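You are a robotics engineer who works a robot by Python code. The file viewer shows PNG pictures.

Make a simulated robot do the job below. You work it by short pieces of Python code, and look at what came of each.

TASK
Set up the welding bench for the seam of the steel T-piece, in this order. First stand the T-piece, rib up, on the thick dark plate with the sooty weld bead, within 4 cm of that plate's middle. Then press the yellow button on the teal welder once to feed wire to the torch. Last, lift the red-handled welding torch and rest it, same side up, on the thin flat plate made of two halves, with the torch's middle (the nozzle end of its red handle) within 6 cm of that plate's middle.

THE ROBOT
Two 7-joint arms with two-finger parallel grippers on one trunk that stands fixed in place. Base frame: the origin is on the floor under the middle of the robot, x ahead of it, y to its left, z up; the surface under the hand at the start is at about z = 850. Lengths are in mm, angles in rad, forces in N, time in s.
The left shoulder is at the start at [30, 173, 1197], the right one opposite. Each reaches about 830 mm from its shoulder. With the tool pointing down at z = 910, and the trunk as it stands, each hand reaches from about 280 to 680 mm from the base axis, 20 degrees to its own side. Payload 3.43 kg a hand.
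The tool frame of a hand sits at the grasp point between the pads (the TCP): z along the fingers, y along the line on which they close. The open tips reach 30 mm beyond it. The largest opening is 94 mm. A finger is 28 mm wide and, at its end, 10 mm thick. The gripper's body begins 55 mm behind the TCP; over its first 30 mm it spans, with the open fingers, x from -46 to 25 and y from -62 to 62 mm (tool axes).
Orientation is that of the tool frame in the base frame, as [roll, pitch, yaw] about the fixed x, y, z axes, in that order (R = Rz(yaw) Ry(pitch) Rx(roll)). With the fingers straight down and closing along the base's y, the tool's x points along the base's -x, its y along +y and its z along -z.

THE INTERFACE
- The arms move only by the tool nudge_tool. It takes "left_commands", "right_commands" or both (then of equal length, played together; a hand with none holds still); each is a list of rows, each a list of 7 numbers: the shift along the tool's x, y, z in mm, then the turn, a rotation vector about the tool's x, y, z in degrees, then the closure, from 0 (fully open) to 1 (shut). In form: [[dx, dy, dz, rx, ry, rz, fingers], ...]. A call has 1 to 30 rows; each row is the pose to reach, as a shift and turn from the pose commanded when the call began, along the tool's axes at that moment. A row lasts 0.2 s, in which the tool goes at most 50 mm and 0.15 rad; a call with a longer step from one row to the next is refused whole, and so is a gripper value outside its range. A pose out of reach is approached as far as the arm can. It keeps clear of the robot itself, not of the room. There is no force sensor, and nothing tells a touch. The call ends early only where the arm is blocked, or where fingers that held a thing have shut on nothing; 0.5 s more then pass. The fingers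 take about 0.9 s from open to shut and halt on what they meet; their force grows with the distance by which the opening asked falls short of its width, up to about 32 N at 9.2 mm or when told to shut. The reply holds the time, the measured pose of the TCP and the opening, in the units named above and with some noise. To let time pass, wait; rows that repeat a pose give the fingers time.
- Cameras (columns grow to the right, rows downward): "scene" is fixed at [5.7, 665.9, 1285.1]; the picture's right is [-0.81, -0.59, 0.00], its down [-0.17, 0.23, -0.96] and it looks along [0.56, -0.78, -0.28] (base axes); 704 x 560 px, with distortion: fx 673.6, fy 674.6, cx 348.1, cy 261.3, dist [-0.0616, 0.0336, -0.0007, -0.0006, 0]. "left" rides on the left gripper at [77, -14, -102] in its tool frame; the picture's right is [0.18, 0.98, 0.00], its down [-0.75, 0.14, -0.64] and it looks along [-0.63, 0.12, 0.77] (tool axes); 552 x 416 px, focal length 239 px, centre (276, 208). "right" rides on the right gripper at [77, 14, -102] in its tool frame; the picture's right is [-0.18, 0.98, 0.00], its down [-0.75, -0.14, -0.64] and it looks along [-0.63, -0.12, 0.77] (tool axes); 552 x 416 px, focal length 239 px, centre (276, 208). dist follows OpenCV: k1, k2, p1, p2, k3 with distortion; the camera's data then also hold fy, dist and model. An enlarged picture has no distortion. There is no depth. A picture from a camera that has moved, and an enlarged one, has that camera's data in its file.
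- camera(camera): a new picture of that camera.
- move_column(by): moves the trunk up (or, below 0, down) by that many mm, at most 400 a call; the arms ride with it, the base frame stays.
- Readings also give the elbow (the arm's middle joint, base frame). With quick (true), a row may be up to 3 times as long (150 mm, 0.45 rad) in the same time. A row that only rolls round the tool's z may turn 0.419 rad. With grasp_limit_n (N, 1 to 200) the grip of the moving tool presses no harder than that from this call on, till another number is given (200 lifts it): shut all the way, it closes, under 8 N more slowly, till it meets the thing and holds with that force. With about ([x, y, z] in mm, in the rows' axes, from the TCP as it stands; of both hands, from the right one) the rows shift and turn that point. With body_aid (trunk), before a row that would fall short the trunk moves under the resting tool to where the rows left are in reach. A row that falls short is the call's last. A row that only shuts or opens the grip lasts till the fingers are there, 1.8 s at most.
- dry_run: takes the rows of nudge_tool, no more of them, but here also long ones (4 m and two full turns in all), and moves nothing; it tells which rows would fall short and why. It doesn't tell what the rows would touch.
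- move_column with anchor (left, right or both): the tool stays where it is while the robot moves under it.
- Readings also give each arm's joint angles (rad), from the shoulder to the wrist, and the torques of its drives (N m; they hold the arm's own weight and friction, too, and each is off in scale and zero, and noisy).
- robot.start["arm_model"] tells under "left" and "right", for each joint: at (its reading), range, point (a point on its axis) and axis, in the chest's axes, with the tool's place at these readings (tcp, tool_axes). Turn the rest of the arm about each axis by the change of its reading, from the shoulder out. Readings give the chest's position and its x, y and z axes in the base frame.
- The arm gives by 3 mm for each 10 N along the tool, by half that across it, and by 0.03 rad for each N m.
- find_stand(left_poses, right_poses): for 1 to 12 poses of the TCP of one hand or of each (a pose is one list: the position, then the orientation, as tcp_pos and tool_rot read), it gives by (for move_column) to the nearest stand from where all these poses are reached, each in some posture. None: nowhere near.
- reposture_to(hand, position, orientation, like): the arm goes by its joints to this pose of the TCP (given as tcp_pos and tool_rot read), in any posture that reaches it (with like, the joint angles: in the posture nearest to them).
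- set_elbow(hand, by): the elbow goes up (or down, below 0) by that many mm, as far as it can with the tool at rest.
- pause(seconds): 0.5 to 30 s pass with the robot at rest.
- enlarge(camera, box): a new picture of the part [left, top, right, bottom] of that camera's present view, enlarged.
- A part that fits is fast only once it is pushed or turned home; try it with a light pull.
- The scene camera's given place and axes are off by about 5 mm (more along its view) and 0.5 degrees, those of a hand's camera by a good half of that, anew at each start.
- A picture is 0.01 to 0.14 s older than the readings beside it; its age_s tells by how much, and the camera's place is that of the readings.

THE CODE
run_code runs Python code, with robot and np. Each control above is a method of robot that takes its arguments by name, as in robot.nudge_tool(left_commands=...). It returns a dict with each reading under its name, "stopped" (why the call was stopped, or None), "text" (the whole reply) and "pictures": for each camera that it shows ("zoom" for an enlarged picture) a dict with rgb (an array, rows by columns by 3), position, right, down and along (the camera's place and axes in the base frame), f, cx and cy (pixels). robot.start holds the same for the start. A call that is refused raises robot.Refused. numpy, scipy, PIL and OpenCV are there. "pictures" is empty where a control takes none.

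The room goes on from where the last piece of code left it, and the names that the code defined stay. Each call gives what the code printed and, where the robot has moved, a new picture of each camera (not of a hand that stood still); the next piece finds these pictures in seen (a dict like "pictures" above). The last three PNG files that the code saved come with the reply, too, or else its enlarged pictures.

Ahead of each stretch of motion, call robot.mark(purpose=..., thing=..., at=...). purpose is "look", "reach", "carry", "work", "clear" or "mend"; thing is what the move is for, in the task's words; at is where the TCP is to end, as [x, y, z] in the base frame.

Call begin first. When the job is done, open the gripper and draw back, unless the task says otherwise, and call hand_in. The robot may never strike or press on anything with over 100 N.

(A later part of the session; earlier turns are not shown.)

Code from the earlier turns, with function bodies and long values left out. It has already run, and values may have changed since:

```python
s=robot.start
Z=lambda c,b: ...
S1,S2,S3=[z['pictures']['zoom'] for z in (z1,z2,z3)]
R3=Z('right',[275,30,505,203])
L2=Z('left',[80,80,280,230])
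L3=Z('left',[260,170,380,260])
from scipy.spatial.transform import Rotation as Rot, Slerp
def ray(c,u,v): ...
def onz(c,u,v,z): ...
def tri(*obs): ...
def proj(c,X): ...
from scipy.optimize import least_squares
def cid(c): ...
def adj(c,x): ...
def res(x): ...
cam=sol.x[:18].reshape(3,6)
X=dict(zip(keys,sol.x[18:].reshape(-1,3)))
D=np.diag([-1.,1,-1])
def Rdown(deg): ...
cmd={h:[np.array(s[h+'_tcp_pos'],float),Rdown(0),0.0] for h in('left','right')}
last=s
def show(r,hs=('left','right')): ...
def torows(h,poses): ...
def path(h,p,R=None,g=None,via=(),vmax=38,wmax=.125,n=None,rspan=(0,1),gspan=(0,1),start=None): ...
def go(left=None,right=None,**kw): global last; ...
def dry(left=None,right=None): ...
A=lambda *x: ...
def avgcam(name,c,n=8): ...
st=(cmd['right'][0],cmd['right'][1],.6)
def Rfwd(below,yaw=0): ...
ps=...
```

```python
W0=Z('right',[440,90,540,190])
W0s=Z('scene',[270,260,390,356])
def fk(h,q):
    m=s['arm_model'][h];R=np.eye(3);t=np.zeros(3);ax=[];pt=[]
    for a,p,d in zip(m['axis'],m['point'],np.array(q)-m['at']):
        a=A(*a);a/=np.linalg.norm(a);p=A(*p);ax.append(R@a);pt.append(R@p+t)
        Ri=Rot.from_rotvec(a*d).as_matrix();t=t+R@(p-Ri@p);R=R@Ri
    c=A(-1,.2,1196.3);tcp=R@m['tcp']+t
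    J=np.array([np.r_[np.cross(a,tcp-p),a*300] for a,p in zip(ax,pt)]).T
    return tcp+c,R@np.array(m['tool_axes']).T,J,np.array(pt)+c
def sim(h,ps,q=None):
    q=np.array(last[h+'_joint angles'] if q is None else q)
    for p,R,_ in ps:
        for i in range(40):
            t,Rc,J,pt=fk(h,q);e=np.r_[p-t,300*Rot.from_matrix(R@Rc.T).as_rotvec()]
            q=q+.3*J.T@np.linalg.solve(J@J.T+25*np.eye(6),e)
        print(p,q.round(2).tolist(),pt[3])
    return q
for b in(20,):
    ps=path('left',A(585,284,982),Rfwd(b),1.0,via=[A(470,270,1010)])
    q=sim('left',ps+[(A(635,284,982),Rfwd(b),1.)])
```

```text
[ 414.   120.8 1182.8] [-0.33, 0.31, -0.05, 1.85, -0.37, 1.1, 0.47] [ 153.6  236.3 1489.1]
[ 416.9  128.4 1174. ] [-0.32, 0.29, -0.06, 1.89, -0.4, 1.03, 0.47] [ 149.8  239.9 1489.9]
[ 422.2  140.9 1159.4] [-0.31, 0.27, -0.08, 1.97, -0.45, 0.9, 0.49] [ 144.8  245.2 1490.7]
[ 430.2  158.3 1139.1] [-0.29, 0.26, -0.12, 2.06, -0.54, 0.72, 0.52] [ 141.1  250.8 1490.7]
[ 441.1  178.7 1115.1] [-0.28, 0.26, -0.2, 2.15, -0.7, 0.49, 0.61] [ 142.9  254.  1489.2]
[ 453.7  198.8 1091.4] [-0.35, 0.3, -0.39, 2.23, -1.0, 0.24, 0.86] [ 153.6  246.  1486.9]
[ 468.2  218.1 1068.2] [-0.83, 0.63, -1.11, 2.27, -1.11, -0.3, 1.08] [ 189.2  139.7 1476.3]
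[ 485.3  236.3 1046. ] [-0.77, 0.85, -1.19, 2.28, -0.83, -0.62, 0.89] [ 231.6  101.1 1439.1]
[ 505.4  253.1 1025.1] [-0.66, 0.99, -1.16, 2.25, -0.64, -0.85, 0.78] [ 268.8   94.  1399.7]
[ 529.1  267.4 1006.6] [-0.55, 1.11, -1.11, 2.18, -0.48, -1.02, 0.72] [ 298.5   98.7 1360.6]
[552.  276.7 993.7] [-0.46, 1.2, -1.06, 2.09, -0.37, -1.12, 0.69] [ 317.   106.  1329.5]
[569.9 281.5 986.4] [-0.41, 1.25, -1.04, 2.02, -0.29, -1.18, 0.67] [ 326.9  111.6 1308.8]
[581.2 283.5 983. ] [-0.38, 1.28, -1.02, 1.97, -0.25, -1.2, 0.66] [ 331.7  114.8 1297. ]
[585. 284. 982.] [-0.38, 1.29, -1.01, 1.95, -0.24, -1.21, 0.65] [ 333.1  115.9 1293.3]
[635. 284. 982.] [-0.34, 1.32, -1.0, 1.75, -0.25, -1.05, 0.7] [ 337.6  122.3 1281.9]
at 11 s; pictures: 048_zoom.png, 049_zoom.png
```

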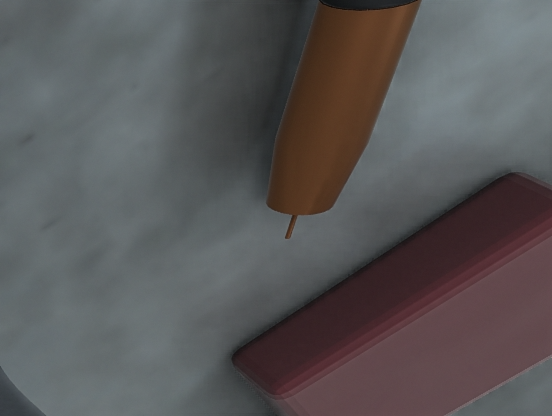

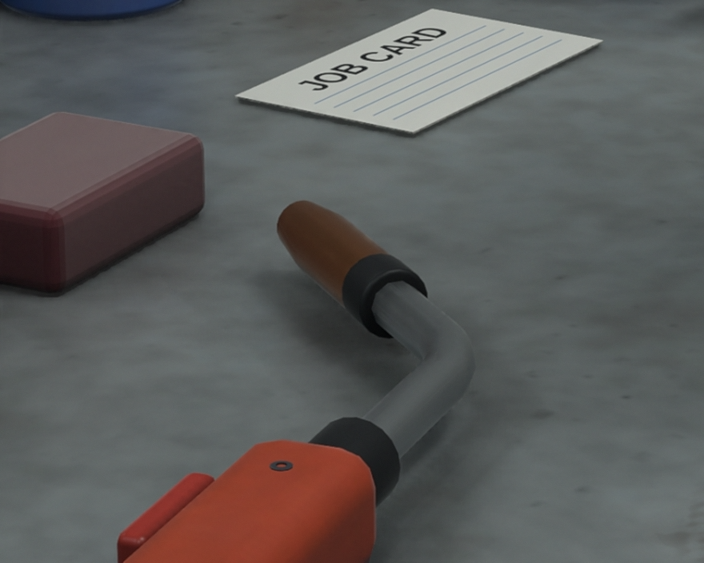

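```python
def ik(h,p,R,q0):
    def f(q):
        t,Rc,_,_=fk(h,q);return np.r_[p-t,300*Rot.from_matrix(R@Rc.T).as_rotvec(),.5*(q-q0)]
    return least_squares(f,q0).x
def prof(t,a=.3):
    v=1/(1-a)
    return v*t*t/(2*a) if t<a else (1-v*(1-t)**2/(2*a) if t>1-a else v*(t-a/2))
def jpath(h,p,R,g,n,q0=None,start=None,gspan=(0,1)):
    q0=np.array(last[h+'_joint angles'] if q0 is None else q0);p0,R0,g0=start or cmd[h]
    q0=ik(h,p0,R0,q0);q1=ik(h,p,R,q0);out=[]
    print('q1',q1.round(2).tolist())
    for i in range(1,n+1):
        u=prof(i/n);t,Rc,_,_=fk(h,q0+(q1-q0)*u)
        out.append((t,Rot.from_matrix(Rc).as_matrix(),g0+(g-g0)*min(1,max(0,(u-gspan[0])/(gspan[1]-gspan[0])))))
    out[-1]=(p,R,g);return out
print('check right');sim('right',path('right',A(458.5,-190,955),Rdown(-33.4),.55,via=[A(458.5,-190,1080)],start=(A(*s['right_tcp_pos']),Rdown(0),0),n=4),q=s['right_joint angles'])
for b,y in((25,0),(25,10),(25,20)):
    print(b,y)
    ps=jpath('left',A(585,284,982),Rfwd(b,y),1.,14)
    sim('left',ps+[(A(635,284,982),Rfwd(b,y),1.)])
```

```text
check right
[ 478.5 -215.2 1181.8] [-0.01, 0.42, 0.06, 1.57, -0.4, 1.21, 0.31] [ 192.4 -265.4 1460.9]
[ 465.8 -199.2 1089.3] [-0.03, 0.5, -0.01, 1.77, -0.44, 0.93, 0.59] [ 215.3 -259.8 1447.3]
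[ 459.2 -190.9  995.1] [-0.04, 0.67, -0.1, 1.85, -0.47, 0.67, 0.84] [ 257.5 -246.1 1414.7]
[ 458.5 -190.   955. ] [-0.05, 0.77, -0.15, 1.84, -0.47, 0.57, 0.93] [ 277.7 -238.5 1394. ]
25 0
q1 [0.13, 0.88, -0.3, 1.95, -0.32, -0.89, -0.03]
[ 417.2  118.4 1181.8] [-0.33, 0.32, -0.05, 1.83, -0.36, 1.1, 0.46] [ 157.2  235.  1487.9]
[ 429.7  118.9 1170.2] [-0.31, 0.34, -0.05, 1.84, -0.36, 1.03, 0.45] [ 163.8  235.  1484.9]
[ 450.   120.9 1151.6] [-0.27, 0.37, -0.06, 1.85, -0.36, 0.91, 0.42] [ 174.8  235.5 1479.4]
[ 476.8  126.2 1126.8] [-0.22, 0.42, -0.07, 1.86, -0.37, 0.74, 0.39] [ 189.7  237.3 1470.8]
[ 506.1  136.2 1099.4] [-0.17, 0.48, -0.08, 1.87, -0.38, 0.53, 0.35] [ 206.8  241.  1459.1]
[ 532.   150.2 1074.3] [-0.11, 0.54, -0.1, 1.88, -0.41, 0.33, 0.33] [ 222.9  245.2 1446.3]
[ 553.7  167.7 1051.8] [-0.08, 0.59, -0.15, 1.89, -0.45, 0.12, 0.32] [ 238.   247.6 1433. ]
[ 570.7  188.3 1032.1] [-0.08, 0.66, -0.23, 1.9, -0.47, -0.09, 0.31] [ 252.9  245.6 1419.7]
[ 582.6  211.2 1015.1] [-0.08, 0.72, -0.32, 1.92, -0.45, -0.31, 0.28] [ 267.7  242.1 1404.9]
[ 588.9  235.6 1001. ] [-0.06, 0.79, -0.38, 1.93, -0.41, -0.53, 0.22] [ 281.7  241.6 1388. ]
[589.8 256.8 991.4] [-0.03, 0.85, -0.42, 1.94, -0.37, -0.7, 0.17] [ 292.2  244.1 1372.3]
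[588.  271.9 985.8] [-0.01, 0.88, -0.44, 1.95, -0.35, -0.83, 0.13] [ 298.8  247.2 1360.6]
[585.9 281.  982.9] [0.01, 0.91, -0.45, 1.95, -0.34, -0.9, 0.11] [ 302.5  249.6 1353.3]
[585. 284. 982.] [0.01, 0.91, -0.45, 1.95, -0.33, -0.93, 0.1] [ 303.6  250.4 1350.9]
[635. 284. 982.] [0.02, 0.98, -0.43, 1.75, -0.34, -0.78, 0.15] [ 314.1  245.  1333.5]
25 10
q1 [-0.07, 0.94, -0.46, 1.97, -0.04, -0.93, 0.03]
[ 416.9  117.5 1181.6] [-0.33, 0.32, -0.05, 1.84, -0.35, 1.1, 0.46] [ 157.4  234.8 1487.8]
[ 428.5  115.3 1169.4] [-0.31, 0.34, -0.05, 1.84, -0.35, 1.03, 0.45] [ 164.5  234.3 1484.7]
[ 447.4  113.2 1149.8] [-0.28, 0.38, -0.05, 1.85, -0.34, 0.91, 0.44] [ 176.3  234.  1478.9]
[ 472.9  113.4 1123.8] [-0.23, 0.43, -0.06, 1.86, -0.34, 0.73, 0.42] [ 192.3  234.4 1469.9]
[ 501.6  118.9 1094.9] [-0.19, 0.49, -0.08, 1.87, -0.35, 0.53, 0.41] [ 210.3  235.6 1458. ]
[ 527.5  130.4 1068.6] [-0.16, 0.56, -0.12, 1.89, -0.38, 0.32, 0.43] [ 227.2  235.4 1445.6]
[ 550.   147.6 1045.1] [-0.17, 0.62, -0.21, 1.9, -0.42, 0.11, 0.46] [ 243.   229.2 1433.6]
[ 567.9  169.9 1024.8] [-0.22, 0.7, -0.35, 1.92, -0.41, -0.12, 0.47] [ 259.   214.2 1421.4]
[ 580.8  196.5 1007.9] [-0.26, 0.79, -0.49, 1.93, -0.34, -0.34, 0.44] [ 275.5  197.3 1405.8]
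[587.9 225.8 995.1] [-0.28, 0.88, -0.58, 1.95, -0.25, -0.55, 0.39] [ 291.2  184.6 1386.9]
[589.3 251.4 987.4] [-0.27, 0.95, -0.64, 1.96, -0.17, -0.72, 0.34] [ 303.3  177.9 1369.3]
[587.8 269.6 983.8] [-0.26, 1.0, -0.67, 1.97, -0.11, -0.84, 0.31] [ 311.3  174.9 1356.1]
[585.8 280.4 982.4] [-0.26, 1.03, -0.69, 1.97, -0.08, -0.91, 0.28] [ 315.7  173.7 1348.1]
[585. 284. 982.] [-0.25, 1.04, -0.69, 1.97, -0.07, -0.94, 0.28] [ 317.1  173.4 1345.3]
[635. 284. 982.] [-0.23, 1.09, -0.68, 1.77, -0.06, -0.79, 0.29] [ 325.2  172.9 1328.6]
25 20
q1 [-0.28, 1.04, -0.62, 1.96, 0.23, -0.88, 0.14]
[ 416.5  116.6 1181.3] [-0.33, 0.32, -0.05, 1.84, -0.35, 1.1, 0.47] [ 157.7  234.6 1487.7]
[ 427.   112.1 1168.4] [-0.31, 0.35, -0.05, 1.84, -0.34, 1.03, 0.46] [ 165.7  233.4 1484.3]
[ 444.3  106.1 1147.4] [-0.28, 0.39, -0.05, 1.85, -0.32, 0.91, 0.46] [ 178.8  231.8 1478. ]
[ 468.1  101.7 1119.3] [-0.25, 0.45, -0.06, 1.86, -0.31, 0.75, 0.46] [ 196.4  230.3 1468.3]
[ 495.4  103.1 1087.8] [-0.21, 0.52, -0.08, 1.87, -0.32, 0.55, 0.48] [ 216.   228.4 1455.6]
[ 520.9  112.4 1058.7] [-0.21, 0.59, -0.14, 1.88, -0.35, 0.34, 0.53] [ 233.8  223.1 1442.9]
[ 543.5  129.6 1032.8] [-0.25, 0.66, -0.26, 1.9, -0.38, 0.13, 0.6] [ 250.   208.7 1431.2]
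[ 562.2  153.9 1010.9] [-0.34, 0.76, -0.45, 1.91, -0.36, -0.09, 0.65] [ 265.5  181.9 1418.1]
[576.1 184.  994. ] [-0.42, 0.88, -0.62, 1.92, -0.26, -0.3, 0.65] [ 280.9  150.9 1399.4]
[584.5 217.8 983.3] [-0.47, 1.01, -0.76, 1.94, -0.13, -0.49, 0.62] [ 295.   123.5 1375.1]
[587.2 247.3 979.5] [-0.49, 1.11, -0.84, 1.95, -0.01, -0.64, 0.58] [ 305.3  104.8 1351.7]
[586.7 268.  979.9] [-0.5, 1.18, -0.89, 1.95, 0.08, -0.74, 0.56] [ 311.6   93.8 1334.1]
[585.5 280.1 981.3] [-0.5, 1.22, -0.92, 1.96, 0.14, -0.8, 0.54] [ 315.    88.1 1323.3]
[585. 284. 982.] [-0.5, 1.24, -0.93, 1.96, 0.15, -0.82, 0.53] [ 316.    86.3 1319.7]
[635. 284. 982.] [-0.45, 1.28, -0.93, 1.75, 0.17, -0.67, 0.52] [ 324.4   93.3 1303.6]
at 11 s; pictures: none, as the robot has not moved
```

```python
print('connector',tri((adj(S3,cam[0]),440,440),(adj(L3,cam[2]),297,157)))
ps=jpath('left',A(578,284,982),Rfwd(25),1.,14,gspan=(0,.7))
dry(left=ps)
robot.mark(purpose='reach',thing='yellow button on the teal welder',at=[578,284,982])
r=go(left=ps)
```

```text
connector (array([623.1, 260.4, 903.2]), array([0.5, 0.5]))
q1 [0.14, 0.87, -0.3, 1.98, -0.32, -0.91, -0.04]
every row is in reach
t 14.6 stopped None
left [578.7, 283.0, 981.0] cmd [578. 284. 982.] roterr [-0.3  0.   0.1] open 0.1 
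  q [0.01, 0.915, -0.463, 1.979, -0.332, -0.951, 0.103] tq [-5.11, -15.27, -0.62, -3.57, -0.04, -0.79, 0.03] elbow [304.6, 250.3, 1353.8]
at 15 s; pictures: scene, left
```

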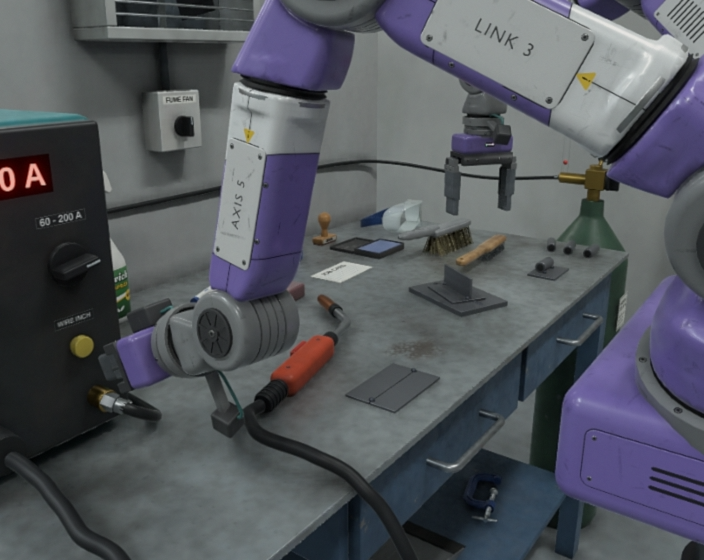

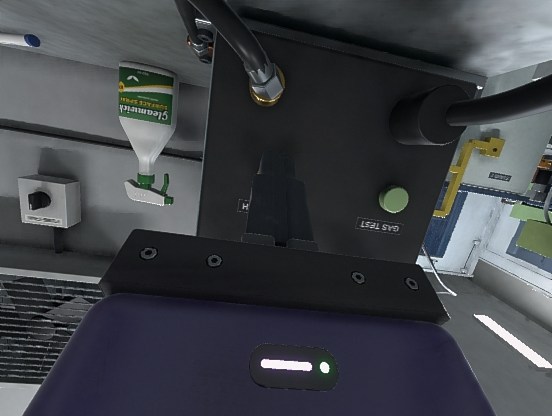

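```python
from PIL import Image
L4=Z('left',[180,10,340,130])
L5=Z('left',[200,130,430,303])
S11=Z('scene',[50,295,190,407])
for n,c in(('a',L4),('b',L5),('c',S11)):
    Image.fromarray((255*(c['rgb']/255.)**.55).astype('uint8')).save(n+'.png')
print(proj(L5,X['button']),proj(L4,A(623.1,260.4,903.2)))
pm=A(*last['left_tcp_pos']);Rm=Rot.from_euler('xyz',last['left_tool_rot']).as_matrix()
for t in((-14,10,30),(14,10,30),(0,0,30)): print(t,pm+Rm@t,proj(adj(S11,cam[0]),pm+Rm@t),proj(L5,pm+Rm@t))
```

```text
[166.7 112.2] [254.9 162.7]
(-14, 10, 30) [611.8 293.1 981. ] [242.3 308.1] [203.6 142.9]
(14, 10, 30) [599.9 292.9 955.6] [288.7 428.7] [226.7  53.3]
(0, 0, 30) [605.9 283.  968.3] [305.2 351.9] [177.5  94.7]
at 15 s; pictures: a.png, b.png, c.png
```

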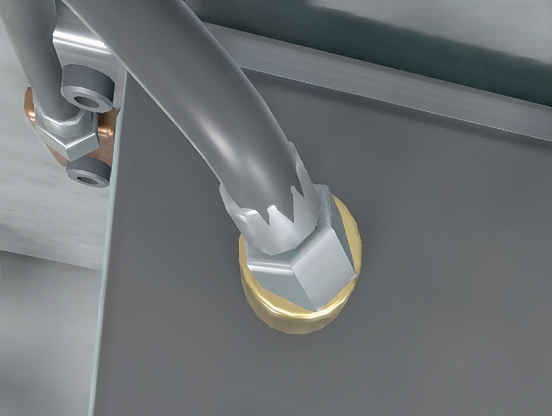

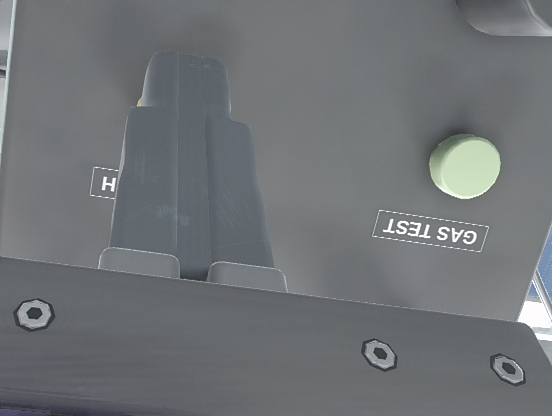

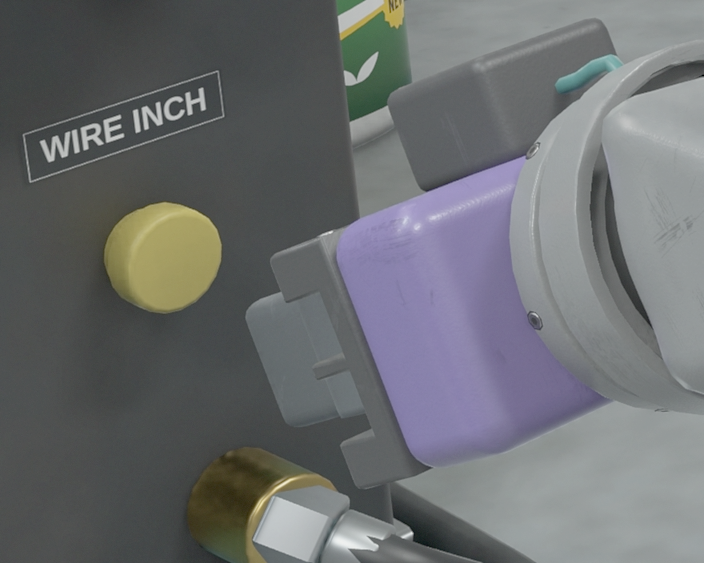

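```python
Sa=adj(S11,cam[0])
print(tri((L5,94,167),(Sa,224,116)),tri((L5,90,195),(Sa,219,71)))
def onx(c,u,v,x):
    p,d=ray(c,u,v); return p+d*(x-p[0])/d[0]
La=adj(L3,cam[2])
print('btn',tri((Sa,172,259),(La,359,328)),tri((S11,172,259),(L3,359,328)))
for x in(645,650,655,660,665,670):
    print(x,'scene',onx(Sa,172,259,x),'L0',onx(La,359,328,x),'green',onx(L5,469,169,x),'edge',onx(L5,137,103,x),'label',onx(L5,94,167,x),onx(Sa,224,116,x))
print('base of button',onz(La,355,364,990.5),onz(La,358,348,990.5))
```

```text
(array([ 660.3,  261.9, 1004.4]), array([0.2, 0.2])) (array([ 660.4,  261.8, 1015.3]), array([0.3, 0.3]))
btn (array([650.6, 284.5, 979.3]), array([0.3, 0.3])) (array([646.3, 282.2, 981.6]), array([1.3, 1.3]))
645 scene [645.  288.1 982.2] L0 [645.  281.3 984.4] green [645.  394.5 981. ] edge [645.  273.7 976.8] label [ 645.   262.6 1000.5] [ 645.   271.2 1011. ]
650 scene [650.  285.1 979.9] L0 [650.  284.1 979.5] green [650.  397.8 981.7] edge [650.  273.8 977.4] label [ 650.   262.4 1001.7] [ 650.   268.1 1008.9]
655 scene [655.  282.1 977.6] L0 [655.  287.  974.5] green [655.  401.1 982.4] edge [655.  273.9 978. ] label [ 655.   262.3 1003. ] [ 655.   265.  1006.8]
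660 scene [660.  279.2 975.2] L0 [660.  289.8 969.6] green [660.  404.4 983.1] edge [660.  274.1 978.6] label [ 660.   262.1 1004.2] [ 660.   261.9 1004.6]
665 scene [665.  276.2 972.9] L0 [665.  292.7 964.7] green [665.  407.6 983.8] edge [665.  274.2 979.2] label [ 665.   261.9 1005.4] [ 665.   258.8 1002.5]
670 scene [670.  273.2 970.5] L0 [670.  295.5 959.8] green [670.  410.9 984.6] edge [670.  274.3 979.8] label [ 670.   261.7 1006.6] [ 670.   255.7 1000.4]
base of button [660.2 283.8 990.5] [650.4 281.6 990.5]
at 15 s; pictures: none, as the robot has not moved
```

```python
robot.mark(purpose='work',thing='yellow button on the teal welder',at=[625,285.5,983.5])
ps=[(A(x,y,z),Rfwd(25),1.) for x,y,z in((586,284.4,982.4),(602,285.1,983.1),(614,285.5,983.5),(621,285.5,983.5),(625,285.5,983.5))]
r=go(left=ps)
S12=Z('scene',[40,295,180,407])
W1=Z('right',[440,90,540,190])
Image.fromarray((255*(S12['rgb']/255.)**.55).astype('uint8')).save('a.png');Image.fromarray(W1['rgb']).save('b.png')
```

```text
t 15.9 stopped None
left [618.3, 284.7, 983.4] cmd [625.  285.5 983.5] roterr [-0.2  0.1 -0.1] open 0.1 
  q [0.017, 0.958, -0.438, 1.812, -0.34, -0.826, 0.14] tq [-7.3, -17.48, -0.58, -8.49, 0.66, -1.64, -0.01] elbow [313.0, 244.9, 1340.7]
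at 16 s; pictures: scene, left, a.png, b.png
```

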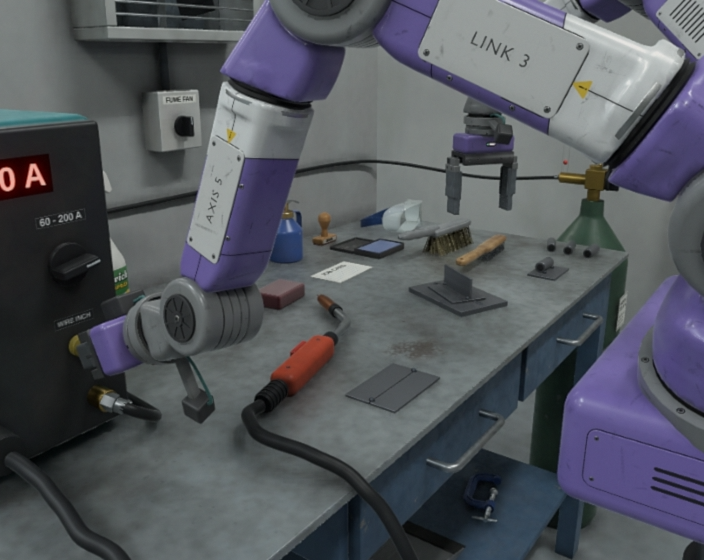

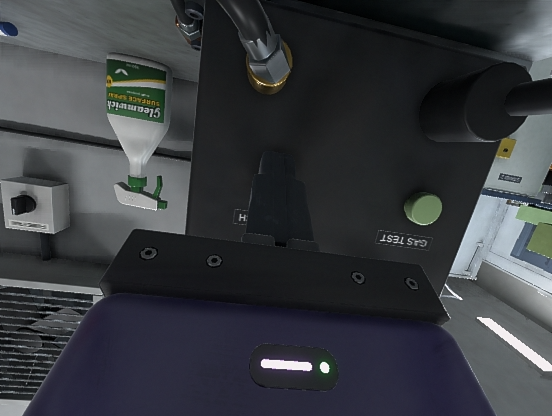

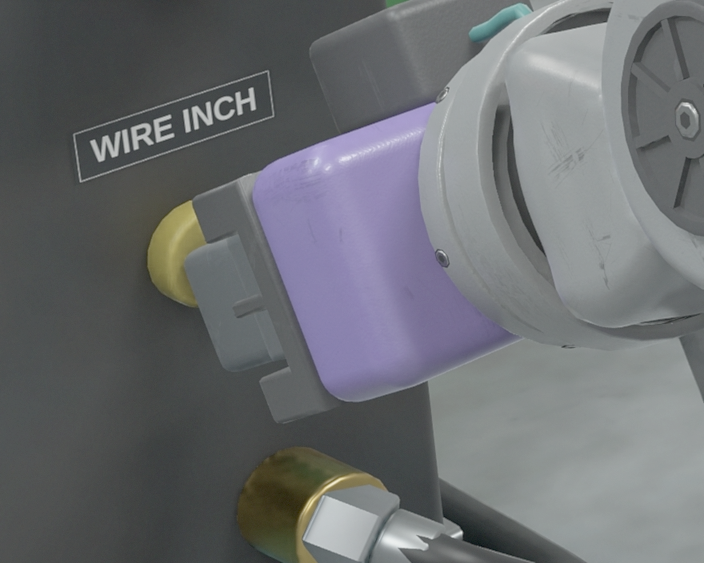

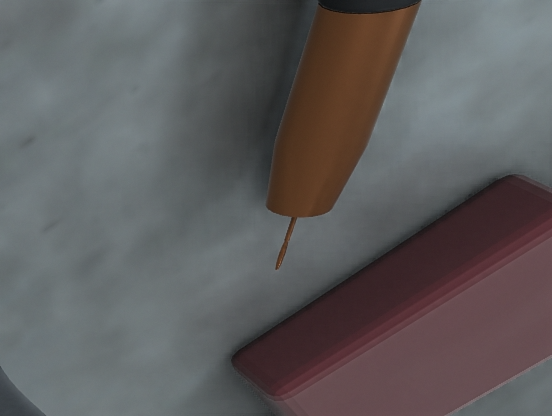

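```python
Ra=adj(R3,cam[1]);L2a=adj(L2,cam[2])
hn=onz(Ra,211,214,867);hc=onz(Ra,431,118,867)
print('ends',hn,hc,onz(L2a,214,208,867),onz(L2a,430,198,867))
ax=(hc-hn)/np.linalg.norm(hc-hn);pe=A(ax[1],-ax[0],0);print(np.linalg.norm(hc-hn),np.degrees(np.arctan2(-ax[1],-ax[0])))
loc=lambda p:np.array([(p-hn)@ax,(p-hn)@pe])
print('trigger',loc(onz(Ra,238,243,870)),loc(onz(Ra,297,219,870)))
print('screws',loc(X['screw1']),loc(X['screw2']))
print('sides',loc(onz(Ra,320,133,860)),loc(onz(Ra,350,185,880)),loc(onz(L2a,370,171,855)),loc(onz(L2a,370,232,882)))
print('bend,tip',onz(Ra,92,270,867),onz(Ra,33,385,867),'relief',loc(onz(Ra,515,84,867)))
G=hn+ax*82;print('grasp',G)
back=[(A(x,285,z),Rfwd(25),1.) for x,z in((616,983.5),(598,985))]
ps=back+jpath('left',A(G[0],G[1],965),Rdown(-75.3),.2,18,start=(A(585,283,988),Rfwd(25),1.),gspan=(.3,.9))
sim('left',ps);dry(left=ps)
```

```text
ends [595.7 -78.4 867. ] [555.6  71.5 867. ] [593.6 -84.1 867. ] [557.4  65.9 867. ]
155.184268655492 -75.04373623705652
trigger [13.8 31.2] [59.1 31.6]
screws [25.3 -1.1] [125.3  -0.5]
sides [ 85.9 -20.9] [94.6 17. ] [108.4 -17.4] [105.9  15.5]
bend,tip [ 624.7 -173.9  867. ] [ 731.7 -240.3  867. ] relief [207.    1.8]
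grasp [574.5   0.8 867. ]
q1 [-0.31, 1.22, -0.07, 1.04, -0.32, 1.0, -0.84]
[616.  285.  983.5] [0.01, 0.95, -0.44, 1.83, -0.34, -0.84, 0.13] [ 309.4  247.  1341.9]
[598. 285. 985.] [0.01, 0.92, -0.45, 1.9, -0.34, -0.88, 0.12] [ 304.9  249.  1349.3]
[586.5 280.9 986.6] [-0.0, 0.9, -0.46, 1.95, -0.33, -0.9, 0.1] [ 301.7  247.8 1355.6]
[590.8 274.6 982.5] [-0.02, 0.91, -0.46, 1.93, -0.34, -0.86, 0.09] [ 303.7  242.8 1354.3]
[597.5 264.  976. ] [-0.04, 0.93, -0.47, 1.9, -0.34, -0.8, 0.07] [ 306.8  234.5 1352.3]
[605.9 248.8 967.7] [-0.08, 0.95, -0.47, 1.85, -0.35, -0.7, 0.05] [ 310.5  223.2 1349.6]
[615.  228.9 958.2] [-0.12, 0.98, -0.47, 1.79, -0.38, -0.59, 0.04] [ 314.5  209.5 1346.1]
[623.1 204.9 948.8] [-0.16, 1.01, -0.46, 1.72, -0.43, -0.44, 0.03] [ 317.9  195.8 1342.1]
[628.5 180.5 941.4] [-0.17, 1.03, -0.43, 1.65, -0.5, -0.29, 0.02] [ 320.3  186.7 1338.3]
[631.  156.2 936.1] [-0.17, 1.04, -0.35, 1.58, -0.59, -0.13, -0.0] [ 322.4  184.6 1334.2]
[630.9 132.2 933.1] [-0.13, 1.05, -0.24, 1.5, -0.66, 0.05, -0.05] [ 324.8  188.3 1328.6]
[628.1 108.7 932.3] [-0.1, 1.07, -0.11, 1.43, -0.7, 0.23, -0.15] [ 327.9  191.1 1321.2]
[622.7  85.9 933.8] [-0.09, 1.1, -0.02, 1.36, -0.7, 0.4, -0.26] [ 331.1  188.7 1313.5]
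[614.9  64.1 937.5] [-0.09, 1.13, 0.06, 1.28, -0.69, 0.56, -0.37] [ 334.   181.6 1306.5]
[605.1  43.7 943.2] [-0.11, 1.16, 0.12, 1.21, -0.67, 0.72, -0.47] [ 336.2  171.6 1300.4]
[595.2  27.4 949.7] [-0.13, 1.18, 0.15, 1.15, -0.65, 0.84, -0.56] [ 337.5  161.7 1295.9]
[586.6  15.4 955.8] [-0.15, 1.2, 0.18, 1.11, -0.64, 0.94, -0.62] [ 338.1  153.2 1292.6]
[580.    7.1 960.8] [-0.16, 1.22, 0.2, 1.07, -0.63, 1.01, -0.67] [ 338.3  147.  1290.5]
[575.9   2.4 963.9] [-0.17, 1.22, 0.21, 1.05, -0.62, 1.05, -0.69] [ 338.3  143.2 1289.2]
[574.5   0.8 965. ] [-0.17, 1.23, 0.21, 1.04, -0.62, 1.07, -0.7] [ 338.3  141.9 1288.8]
every row is in reach
at 16 s; pictures: scene
```

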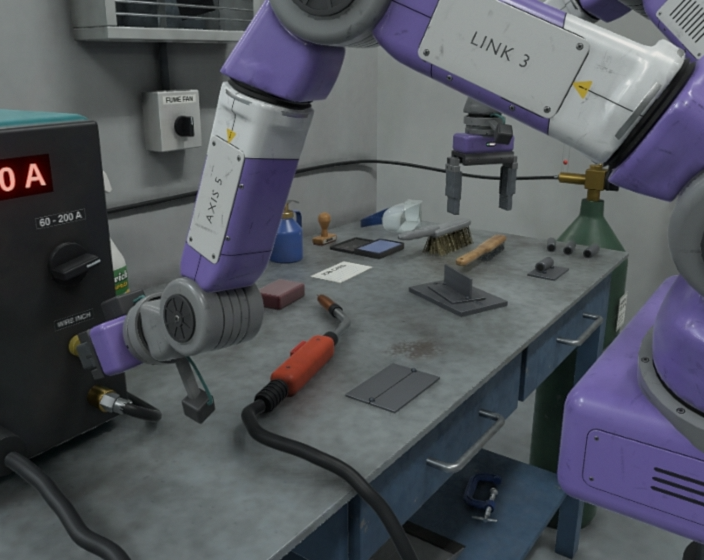

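```python
G=hn+ax*85
st=(A(580,285,988),Rfwd(25),1.)
p1=[(A(x,285,z),Rfwd(25),1.) for x,z in((614,983.5),(594,985.5),(580,988))]
n=16
p2=jpath('left',A(G[0],G[1],960),Rdown(-75.3),.2,n,start=st,gspan=(.3,.9))
p2=[(p+A(-75,0,50)*np.sin(np.pi*prof((i+1)/n)),R,g) for i,(p,R,g) in enumerate(p2)]
sim('left',p1+p2);dry(left=p1+p2)
box=[A(x,y,z) for x in(-14,14) for y in(-1,1) for z in(30,)]
for p,R,g in p2:
    w=47*(1-g)+12
    pts=[p+R@A(x,y,30) for x in(-14,14) for y in(-w,w)]+[p+R@A(x,y,-55) for x in(-46,25) for y in(-62,62)]+[p+R@A(95,-14,-102)]
    pts=np.array(pts);print('max x',pts[pts[:,0].argmax()],'min z',pts[pts[:,2].argmin()])
print(max(np.linalg.norm(Rot.from_matrix(a[1].T@b[1]).as_rotvec()) for a,b in zip(p2,p2[1:])))
```

```text
q1 [-0.3, 1.22, -0.07, 1.06, -0.33, 0.99, -0.84]
[614.  285.  983.5] [0.01, 0.95, -0.44, 1.84, -0.34, -0.84, 0.13] [ 309.   247.2 1342.7]
[594.  285.  985.5] [0.01, 0.91, -0.45, 1.92, -0.34, -0.89, 0.11] [ 303.8  249.5 1351. ]
[580. 285. 988.] [0.01, 0.89, -0.46, 1.98, -0.34, -0.93, 0.1] [ 299.7  251.3 1357.2]
[579.7 282.4 987.6] [-0.0, 0.89, -0.46, 1.98, -0.34, -0.92, 0.09] [ 299.5  249.5 1358.5]
[578.7 274.5 986.7] [-0.03, 0.88, -0.47, 1.98, -0.35, -0.88, 0.08] [ 298.5  244.  1362.5]
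[576.3 261.1 985.6] [-0.07, 0.87, -0.49, 1.99, -0.35, -0.81, 0.04] [ 296.6  234.8 1369.2]
[572.1 241.9 984.7] [-0.13, 0.86, -0.5, 2.0, -0.36, -0.71, 0.0] [ 293.2  221.6 1378.3]
[566.1 216.8 984.2] [-0.21, 0.84, -0.52, 2.01, -0.38, -0.59, -0.04] [ 288.2  204.6 1388.8]
[560.  189.5 983.6] [-0.28, 0.83, -0.53, 2.0, -0.41, -0.44, -0.07] [ 283.1  187.7 1397.5]
[555.4 162.2 982.5] [-0.34, 0.83, -0.51, 1.96, -0.45, -0.28, -0.1] [ 279.4  174.7 1402.5]
[552.8 135.3 980.5] [-0.35, 0.84, -0.44, 1.9, -0.52, -0.11, -0.11] [ 279.   169.  1402.9]
[552.8 109.  977.4] [-0.32, 0.85, -0.32, 1.82, -0.58, 0.08, -0.16] [ 283.7  171.1 1397.2]
[555.2  83.6 973.3] [-0.26, 0.89, -0.19, 1.71, -0.6, 0.28, -0.26] [ 293.3  174.2 1384.3]
[559.6  59.4 968.8] [-0.22, 0.95, -0.07, 1.57, -0.58, 0.48, -0.38] [ 305.8  171.5 1365.4]
[564.8  38.1 964.7] [-0.2, 1.03, 0.01, 1.41, -0.56, 0.67, -0.51] [ 318.   162.9 1343.2]
[569.   22.4 962. ] [-0.2, 1.11, 0.06, 1.27, -0.54, 0.82, -0.61] [ 326.9  152.3 1323. ]
[571.8  11.8 960.7] [-0.21, 1.17, 0.09, 1.15, -0.53, 0.93, -0.69] [ 332.4  142.8 1306.9]
[573.3   5.7 960.1] [-0.21, 1.21, 0.1, 1.08, -0.52, 1.0, -0.73] [ 335.2  136.2 1296.6]
[573.8   3.7 960. ] [-0.21, 1.22, 0.11, 1.06, -0.52, 1.03, -0.75] [ 336.1  133.9 1293. ]
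every row is in reach
max x [612.9 294.1 987.4] min z [446.6 269.8 946. ]
max x [612.1 285.4 985.7] min z [444.  266.2 949. ]
max x [610.1 270.7 983.3] min z [439.7 259.9 954.7]
max x [606.2 249.6 980.5] min z [587.3 231.1 954.8]
max x [600.3 222.  977.4] min z [577.7 207.1 952.3]
max x [594.3 193.5 974.3] min z [567.3 180.2 949.9]
max x [591.4 168.5 971.7] min z [556.2 150.1 946.4]
max x [591.3 143.3 968.2] min z [546.1 121.4 942.3]
max x [ 597.3  126.3 1059.2] min z [537.7  94.4 937.8]
max x [ 608.3   91.1 1051.5] min z [531.1  69.7 933.3]
max x [ 619.9   56.8 1041.9] min z [526.1  47.5 929.6]
max x [ 630.4   26.  1032. ] min z [522.3  29.2 927.6]
max x [ 637.8    2.9 1024.2] min z [520.6  17.1 927.5]
max x [ 642.4  -12.9 1018.9] min z [521.5  10.  928.6]
max x [ 644.7  -22.  1016. ] min z [522.1   6.  929.6]
max x [ 645.4  -25.1 1015. ] min z [529.3 -22.4 930. ]
0.15128134717914765
at 16 s; pictures: scene
```

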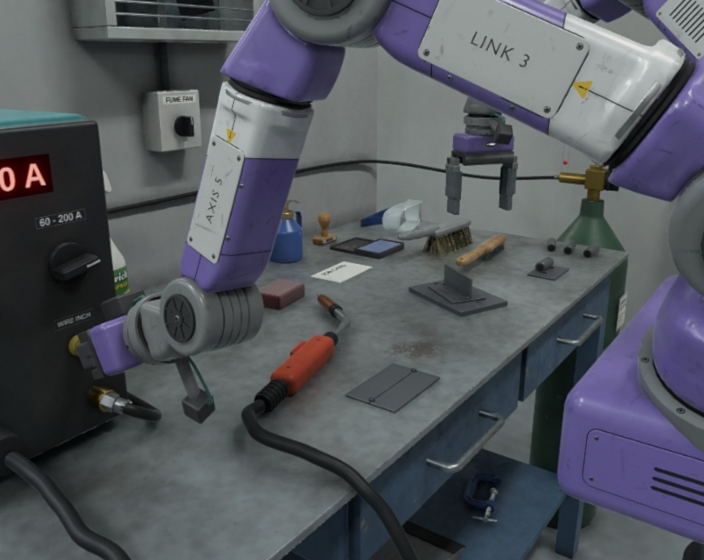

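```python
n=17
p2=jpath('left',A(G[0],G[1],960),Rdown(-75.3),.2,n,start=st,gspan=(.3,.9))
p2=[(p+A(-75,0,50)*np.sin(np.pi*prof((i+1)/n)),R,g) for i,(p,R,g) in enumerate(p2)]
robot.mark(purpose='clear',thing='yellow button on the teal welder',at=[580,285,988])
r=go(left=p1)
if not r['stopped']:
    robot.mark(purpose='reach',thing='red-handled welding torch',at=[float(G[0]),float(G[1]),886])
    r=go(left=p2)
L6=Z('left',[150,30,400,218])
W2=Z('right',[440,90,540,190])
S13=Z('scene',[220,270,420,430])
```

```text
q1 [-0.3, 1.22, -0.07, 1.06, -0.33, 0.99, -0.84]
t 16.9 stopped None
left [579.1, 284.4, 989.7] cmd [580. 285. 988.] roterr [ 0.1 -0.1  0.2] open 0.1 
  q [0.012, 0.894, -0.456, 1.981, -0.335, -0.937, 0.093] tq [-5.23, -14.62, -0.51, -3.86, -0.03, -0.84, 0.04] elbow [301.1, 253.3, 1360.4]
t 20.7 stopped None
left [572.7, 2.5, 959.4] cmd [573.8   3.7 960. ] roterr [-0.2  0.2  0. ] open 74.9 
  q [-0.204, 1.222, 0.126, 1.059, -0.538, 1.026, -0.74] tq [-7.11, -18.29, 2.33, -5.26, 0.03, 0.17, -0.02] elbow [339.4, 137.7, 1293.8]
at 21 s; pictures: scene, left, 066_zoom.png, 067_zoom.png, 068_zoom.png
```

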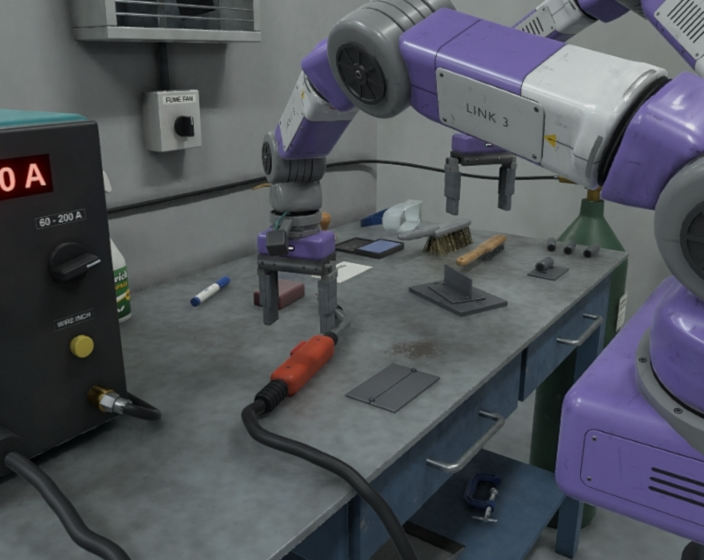

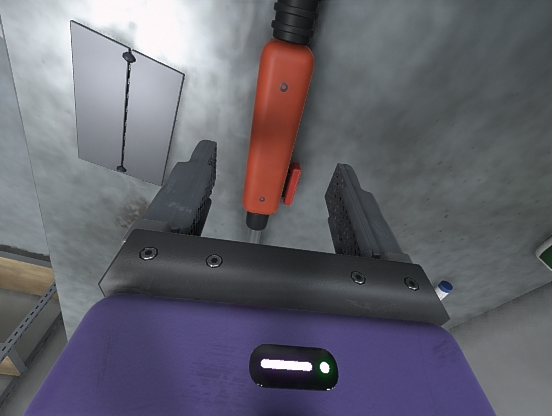

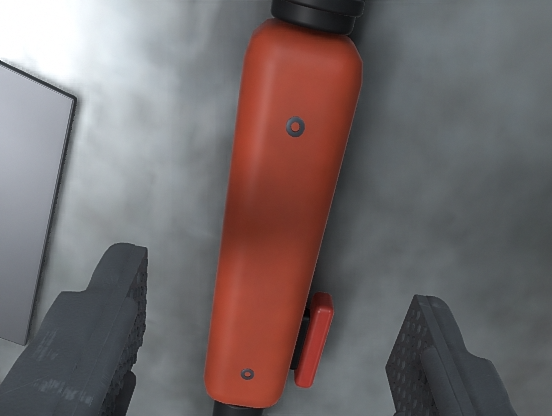

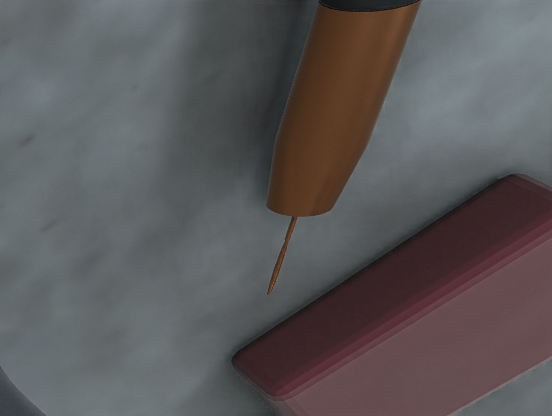

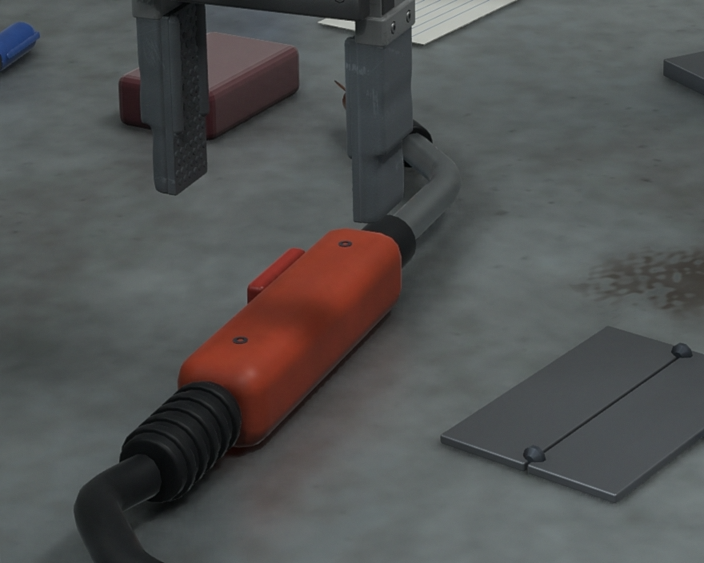

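```python
Sa=adj(S13,cam[0]);L6f=seen['left']
for nm,a,b in(('s1',(247,374),(345,244)),('s2',(295,127),(240,340))):
    p,e=tri((L6,*a),(Sa,*b));print(nm,p,e,loc(p),loc(onz(L6,*a,886)))
print('trigger',loc(onz(L6,323,293,874)),loc(onz(L6,304,388,874)))
print('sides',[loc(onz(L6,*u,875)) for u in((237,110),(355,110),(209,350),(299,350))])
c=np.array([onz(L6f,*u,852.5) for u in((70,20),(184,74),(162,184),(78,156))]);print(c,c.mean(0))
print('nozzle end',loc(onz(L6,240,407,882)))
dry(left=[(A(G[0],G[1],885),Rdown(-75.3),.2),(A(451,0,950),Rdown(-80),.2),(A(451,0,888),Rdown(-80),.2)])
```

```text
s1 [586.  -52.5 887.1] [0.4 0.4] [27.6 -2.7] [26.4 -2.9]
s2 [562.5  41.4 885.5] [1. 1.] [124.3  -1.1] [123.9  -2.1]
trigger [63.3 22. ] [13.7 24.8]
sides [array([122.9, -20.5]), array([129.7,  16.5]), array([ 27.9, -20.3]), array([34.9, 18. ])]
[[ 413.8    9.   852.5]
 [ 491.6    9.2  852.5]
 [ 491.5 -105.1  852.5]
 [ 412.9 -106.2  852.5]] [452.5 -48.3 852.5]
nozzle end [ 3.8 -3.1]
every row is in reach
at 21 s; pictures: scene
```

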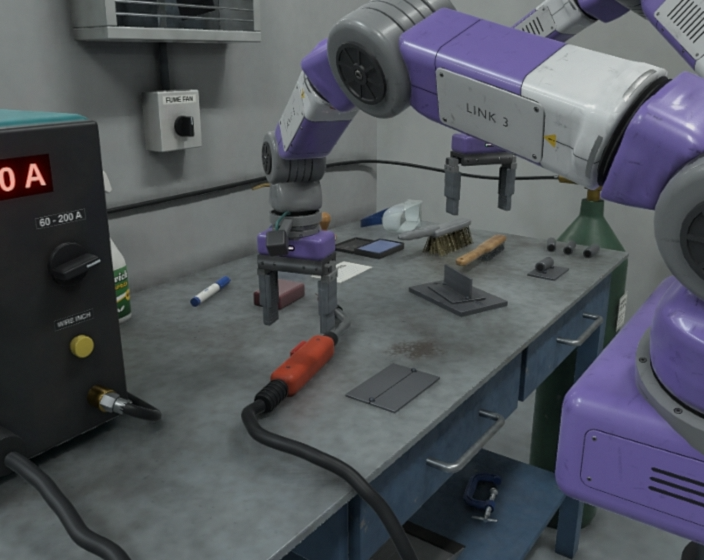

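```python
G=hn+ax*88-pe*1.2
robot.mark(purpose='reach',thing='red-handled welding torch',at=[float(G[0]),float(G[1]),885])
ps=path('left',A(G[0],G[1],885),Rdown(-75.4),.3,n=4)
ps+=[(ps[-1][0],ps[-1][1],1.0)]
r=go(left=ps)
L7=Z('left',[170,90,400,263])
S14=Z('scene',[220,290,420,450])
```

```text
t 23.1 stopped None
left [570.2, 7.3, 884.8] cmd [571.8   6.3 885. ] roterr [-0.2  0.2  0.2] open 42.2 
  q [-0.171, 1.368, 0.098, 1.009, -0.559, 0.922, -0.742] tq [-7.52, -18.68, 3.05, -5.6, 0.13, -0.23, -0.03] elbow [351.6, 129.9, 1245.8]
at 23 s; pictures: scene, left, 073_zoom.png, 074_zoom.png
```

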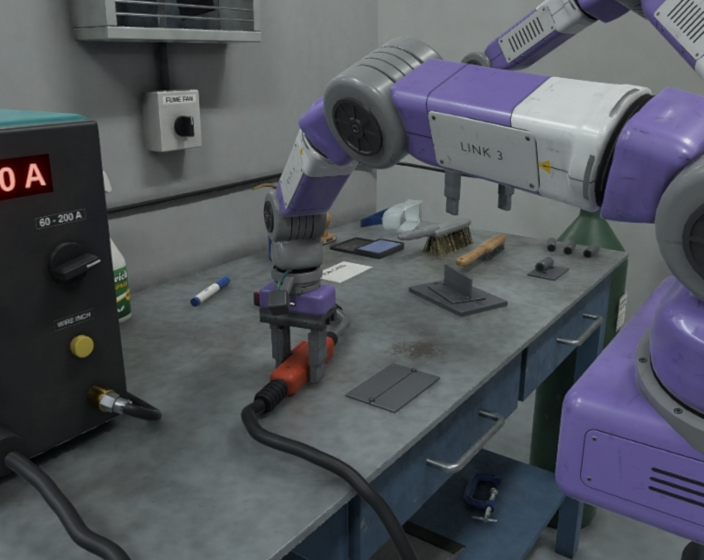

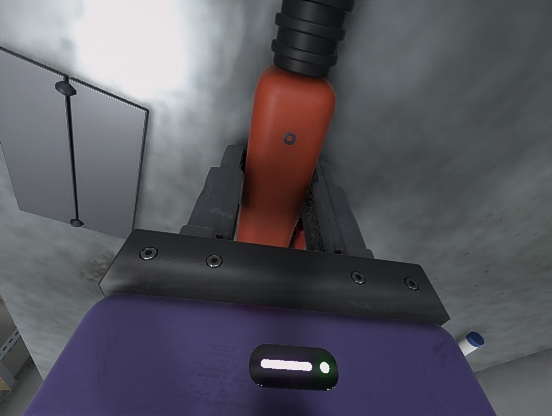

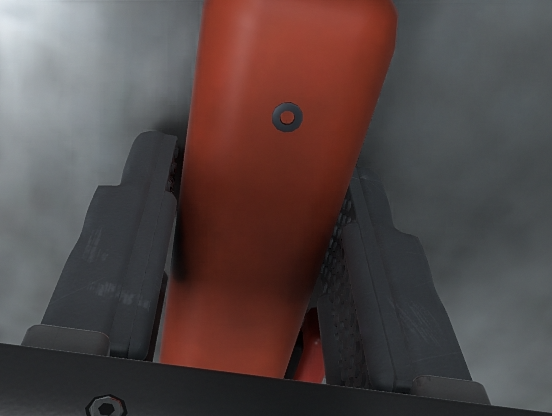

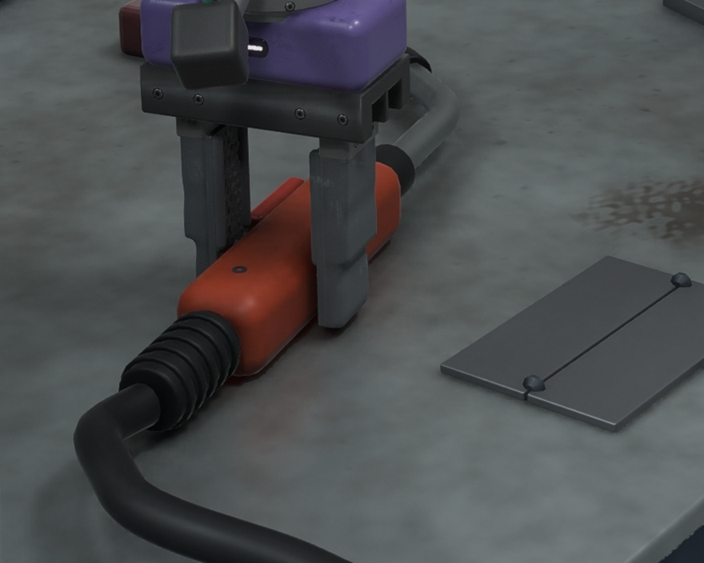

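```python
robot.mark(purpose='carry',thing='red-handled welding torch',at=[448,16,888])
r=go(left=path('left',A(448,16,908),Rdown(-85),via=[A(G[0],G[1],975),A(448,16,975)],vmax=24,rspan=(.2,.85)))
S15=Z('scene',[270,280,500,464])
```

```text
t 25.9 stopped None
left [448.4, 14.9, 907.6] cmd [448.  16. 908.] roterr [ 0.2 -0.  -0.1] open 42.2 
  q [-0.269, 1.044, 0.014, 1.738, -0.691, 0.572, -0.581] tq [-7.1, -19.46, 3.01, -4.63, -0.04, 0.04, -0.01] elbow [315.3, 142.1, 1347.4]
at 26 s; pictures: scene, left, 077_zoom.png
```

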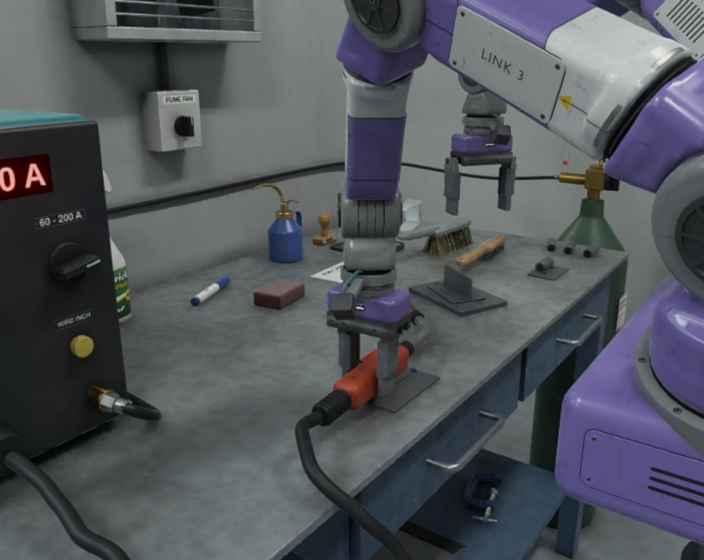

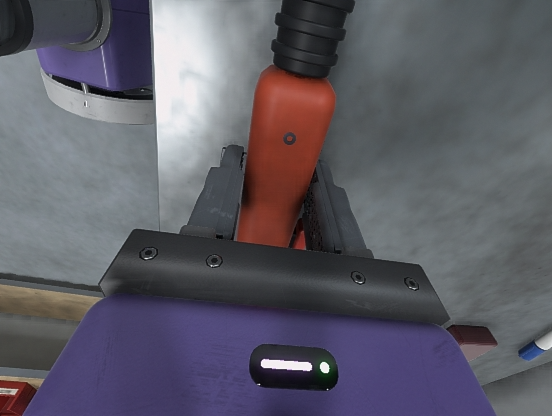

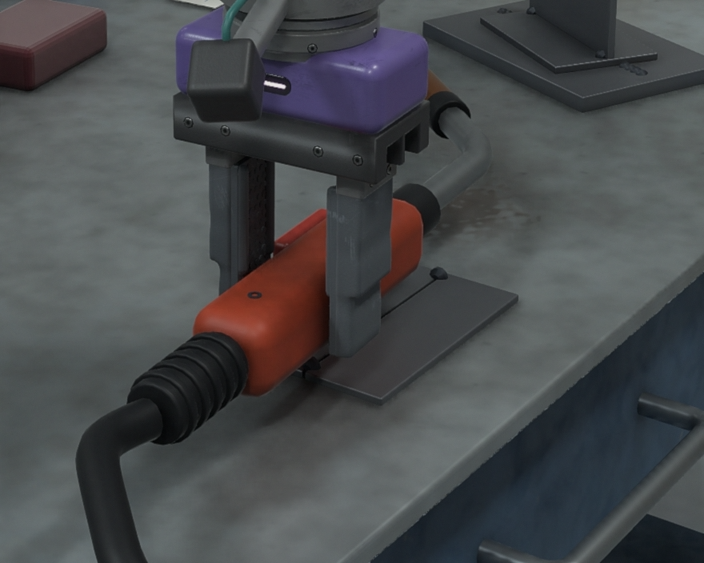

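```python
robot.mark(purpose='carry',thing='red-handled welding torch',at=[445,4,887.5])
r=go(left=path('left',A(445,4,887.5),n=3))
S16=Z('scene',[270,280,500,464])
```

```text
t 26.9 stopped None
left [445.3, 3.7, 888.5] cmd [445.    4.  887.5] roterr [ 0.1 -0.   0.2] open 42.2 
  q [-0.286, 1.101, 0.003, 1.71, -0.696, 0.543, -0.555] tq [-6.35, -17.24, 2.57, -3.71, -0.06, 0.16, 0.01] elbow [321.5, 135.0, 1334.0]
at 27 s; pictures: scene, left, 080_zoom.png
```

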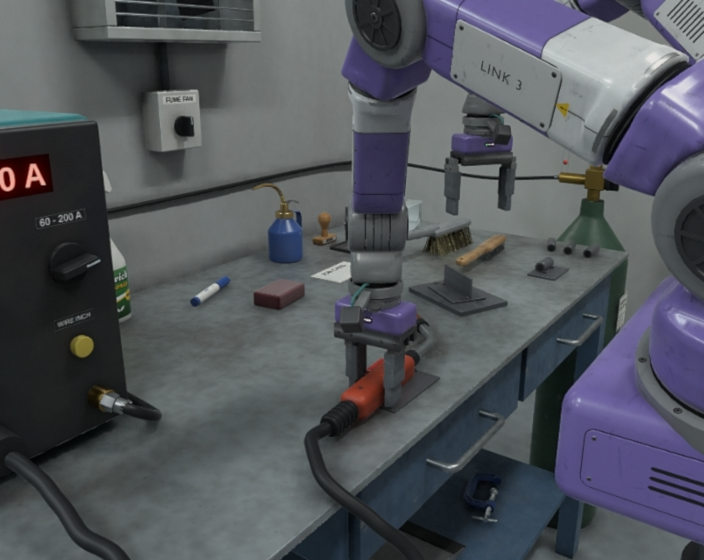

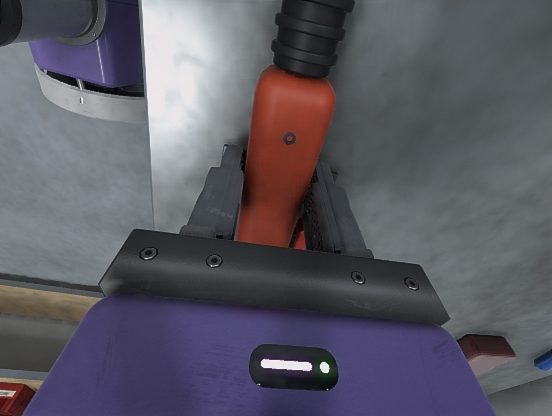

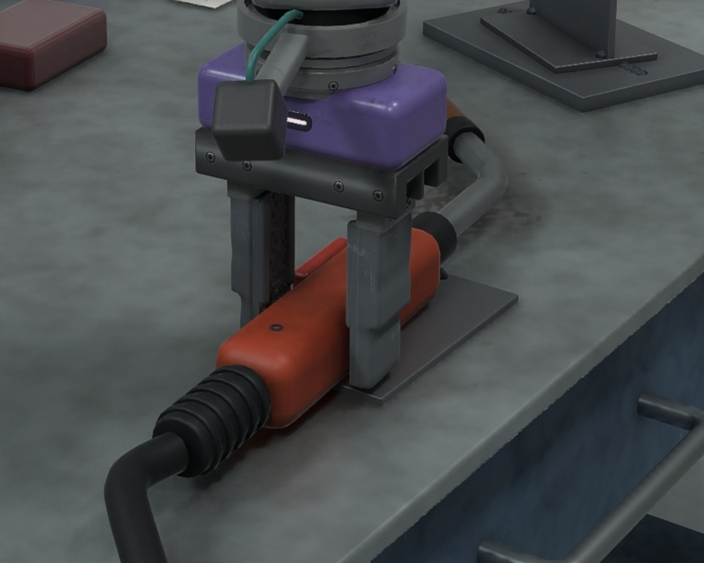

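```python
robot.mark(purpose='clear',thing='red-handled welding torch',at=[445,4,1060])
st=(cmd['left'][0],cmd['left'][1],.2)
r=go(left=[st]+path('left',A(445,4,1060),g=0,start=st))
S17=Z('scene',[270,280,500,464])
L8=Z('left',[150,60,400,248])
R8=Z('right',[180,45,390,203])
```

```text
t 29.4 stopped None
left [445.0, 3.4, 1059.0] cmd [ 445.    4. 1060.] roterr [-0.  -0.2  0.1] open 92.9 
  q [-0.304, 0.733, 0.15, 1.749, -0.546, 0.895, -0.665] tq [-5.67, -14.07, 2.72, -4.76, 0.02, 0.23, 0.01] elbow [259.2, 174.6, 1430.8]
at 29 s; pictures: scene, left, 083_zoom.png, 084_zoom.png, 085_zoom.png
```

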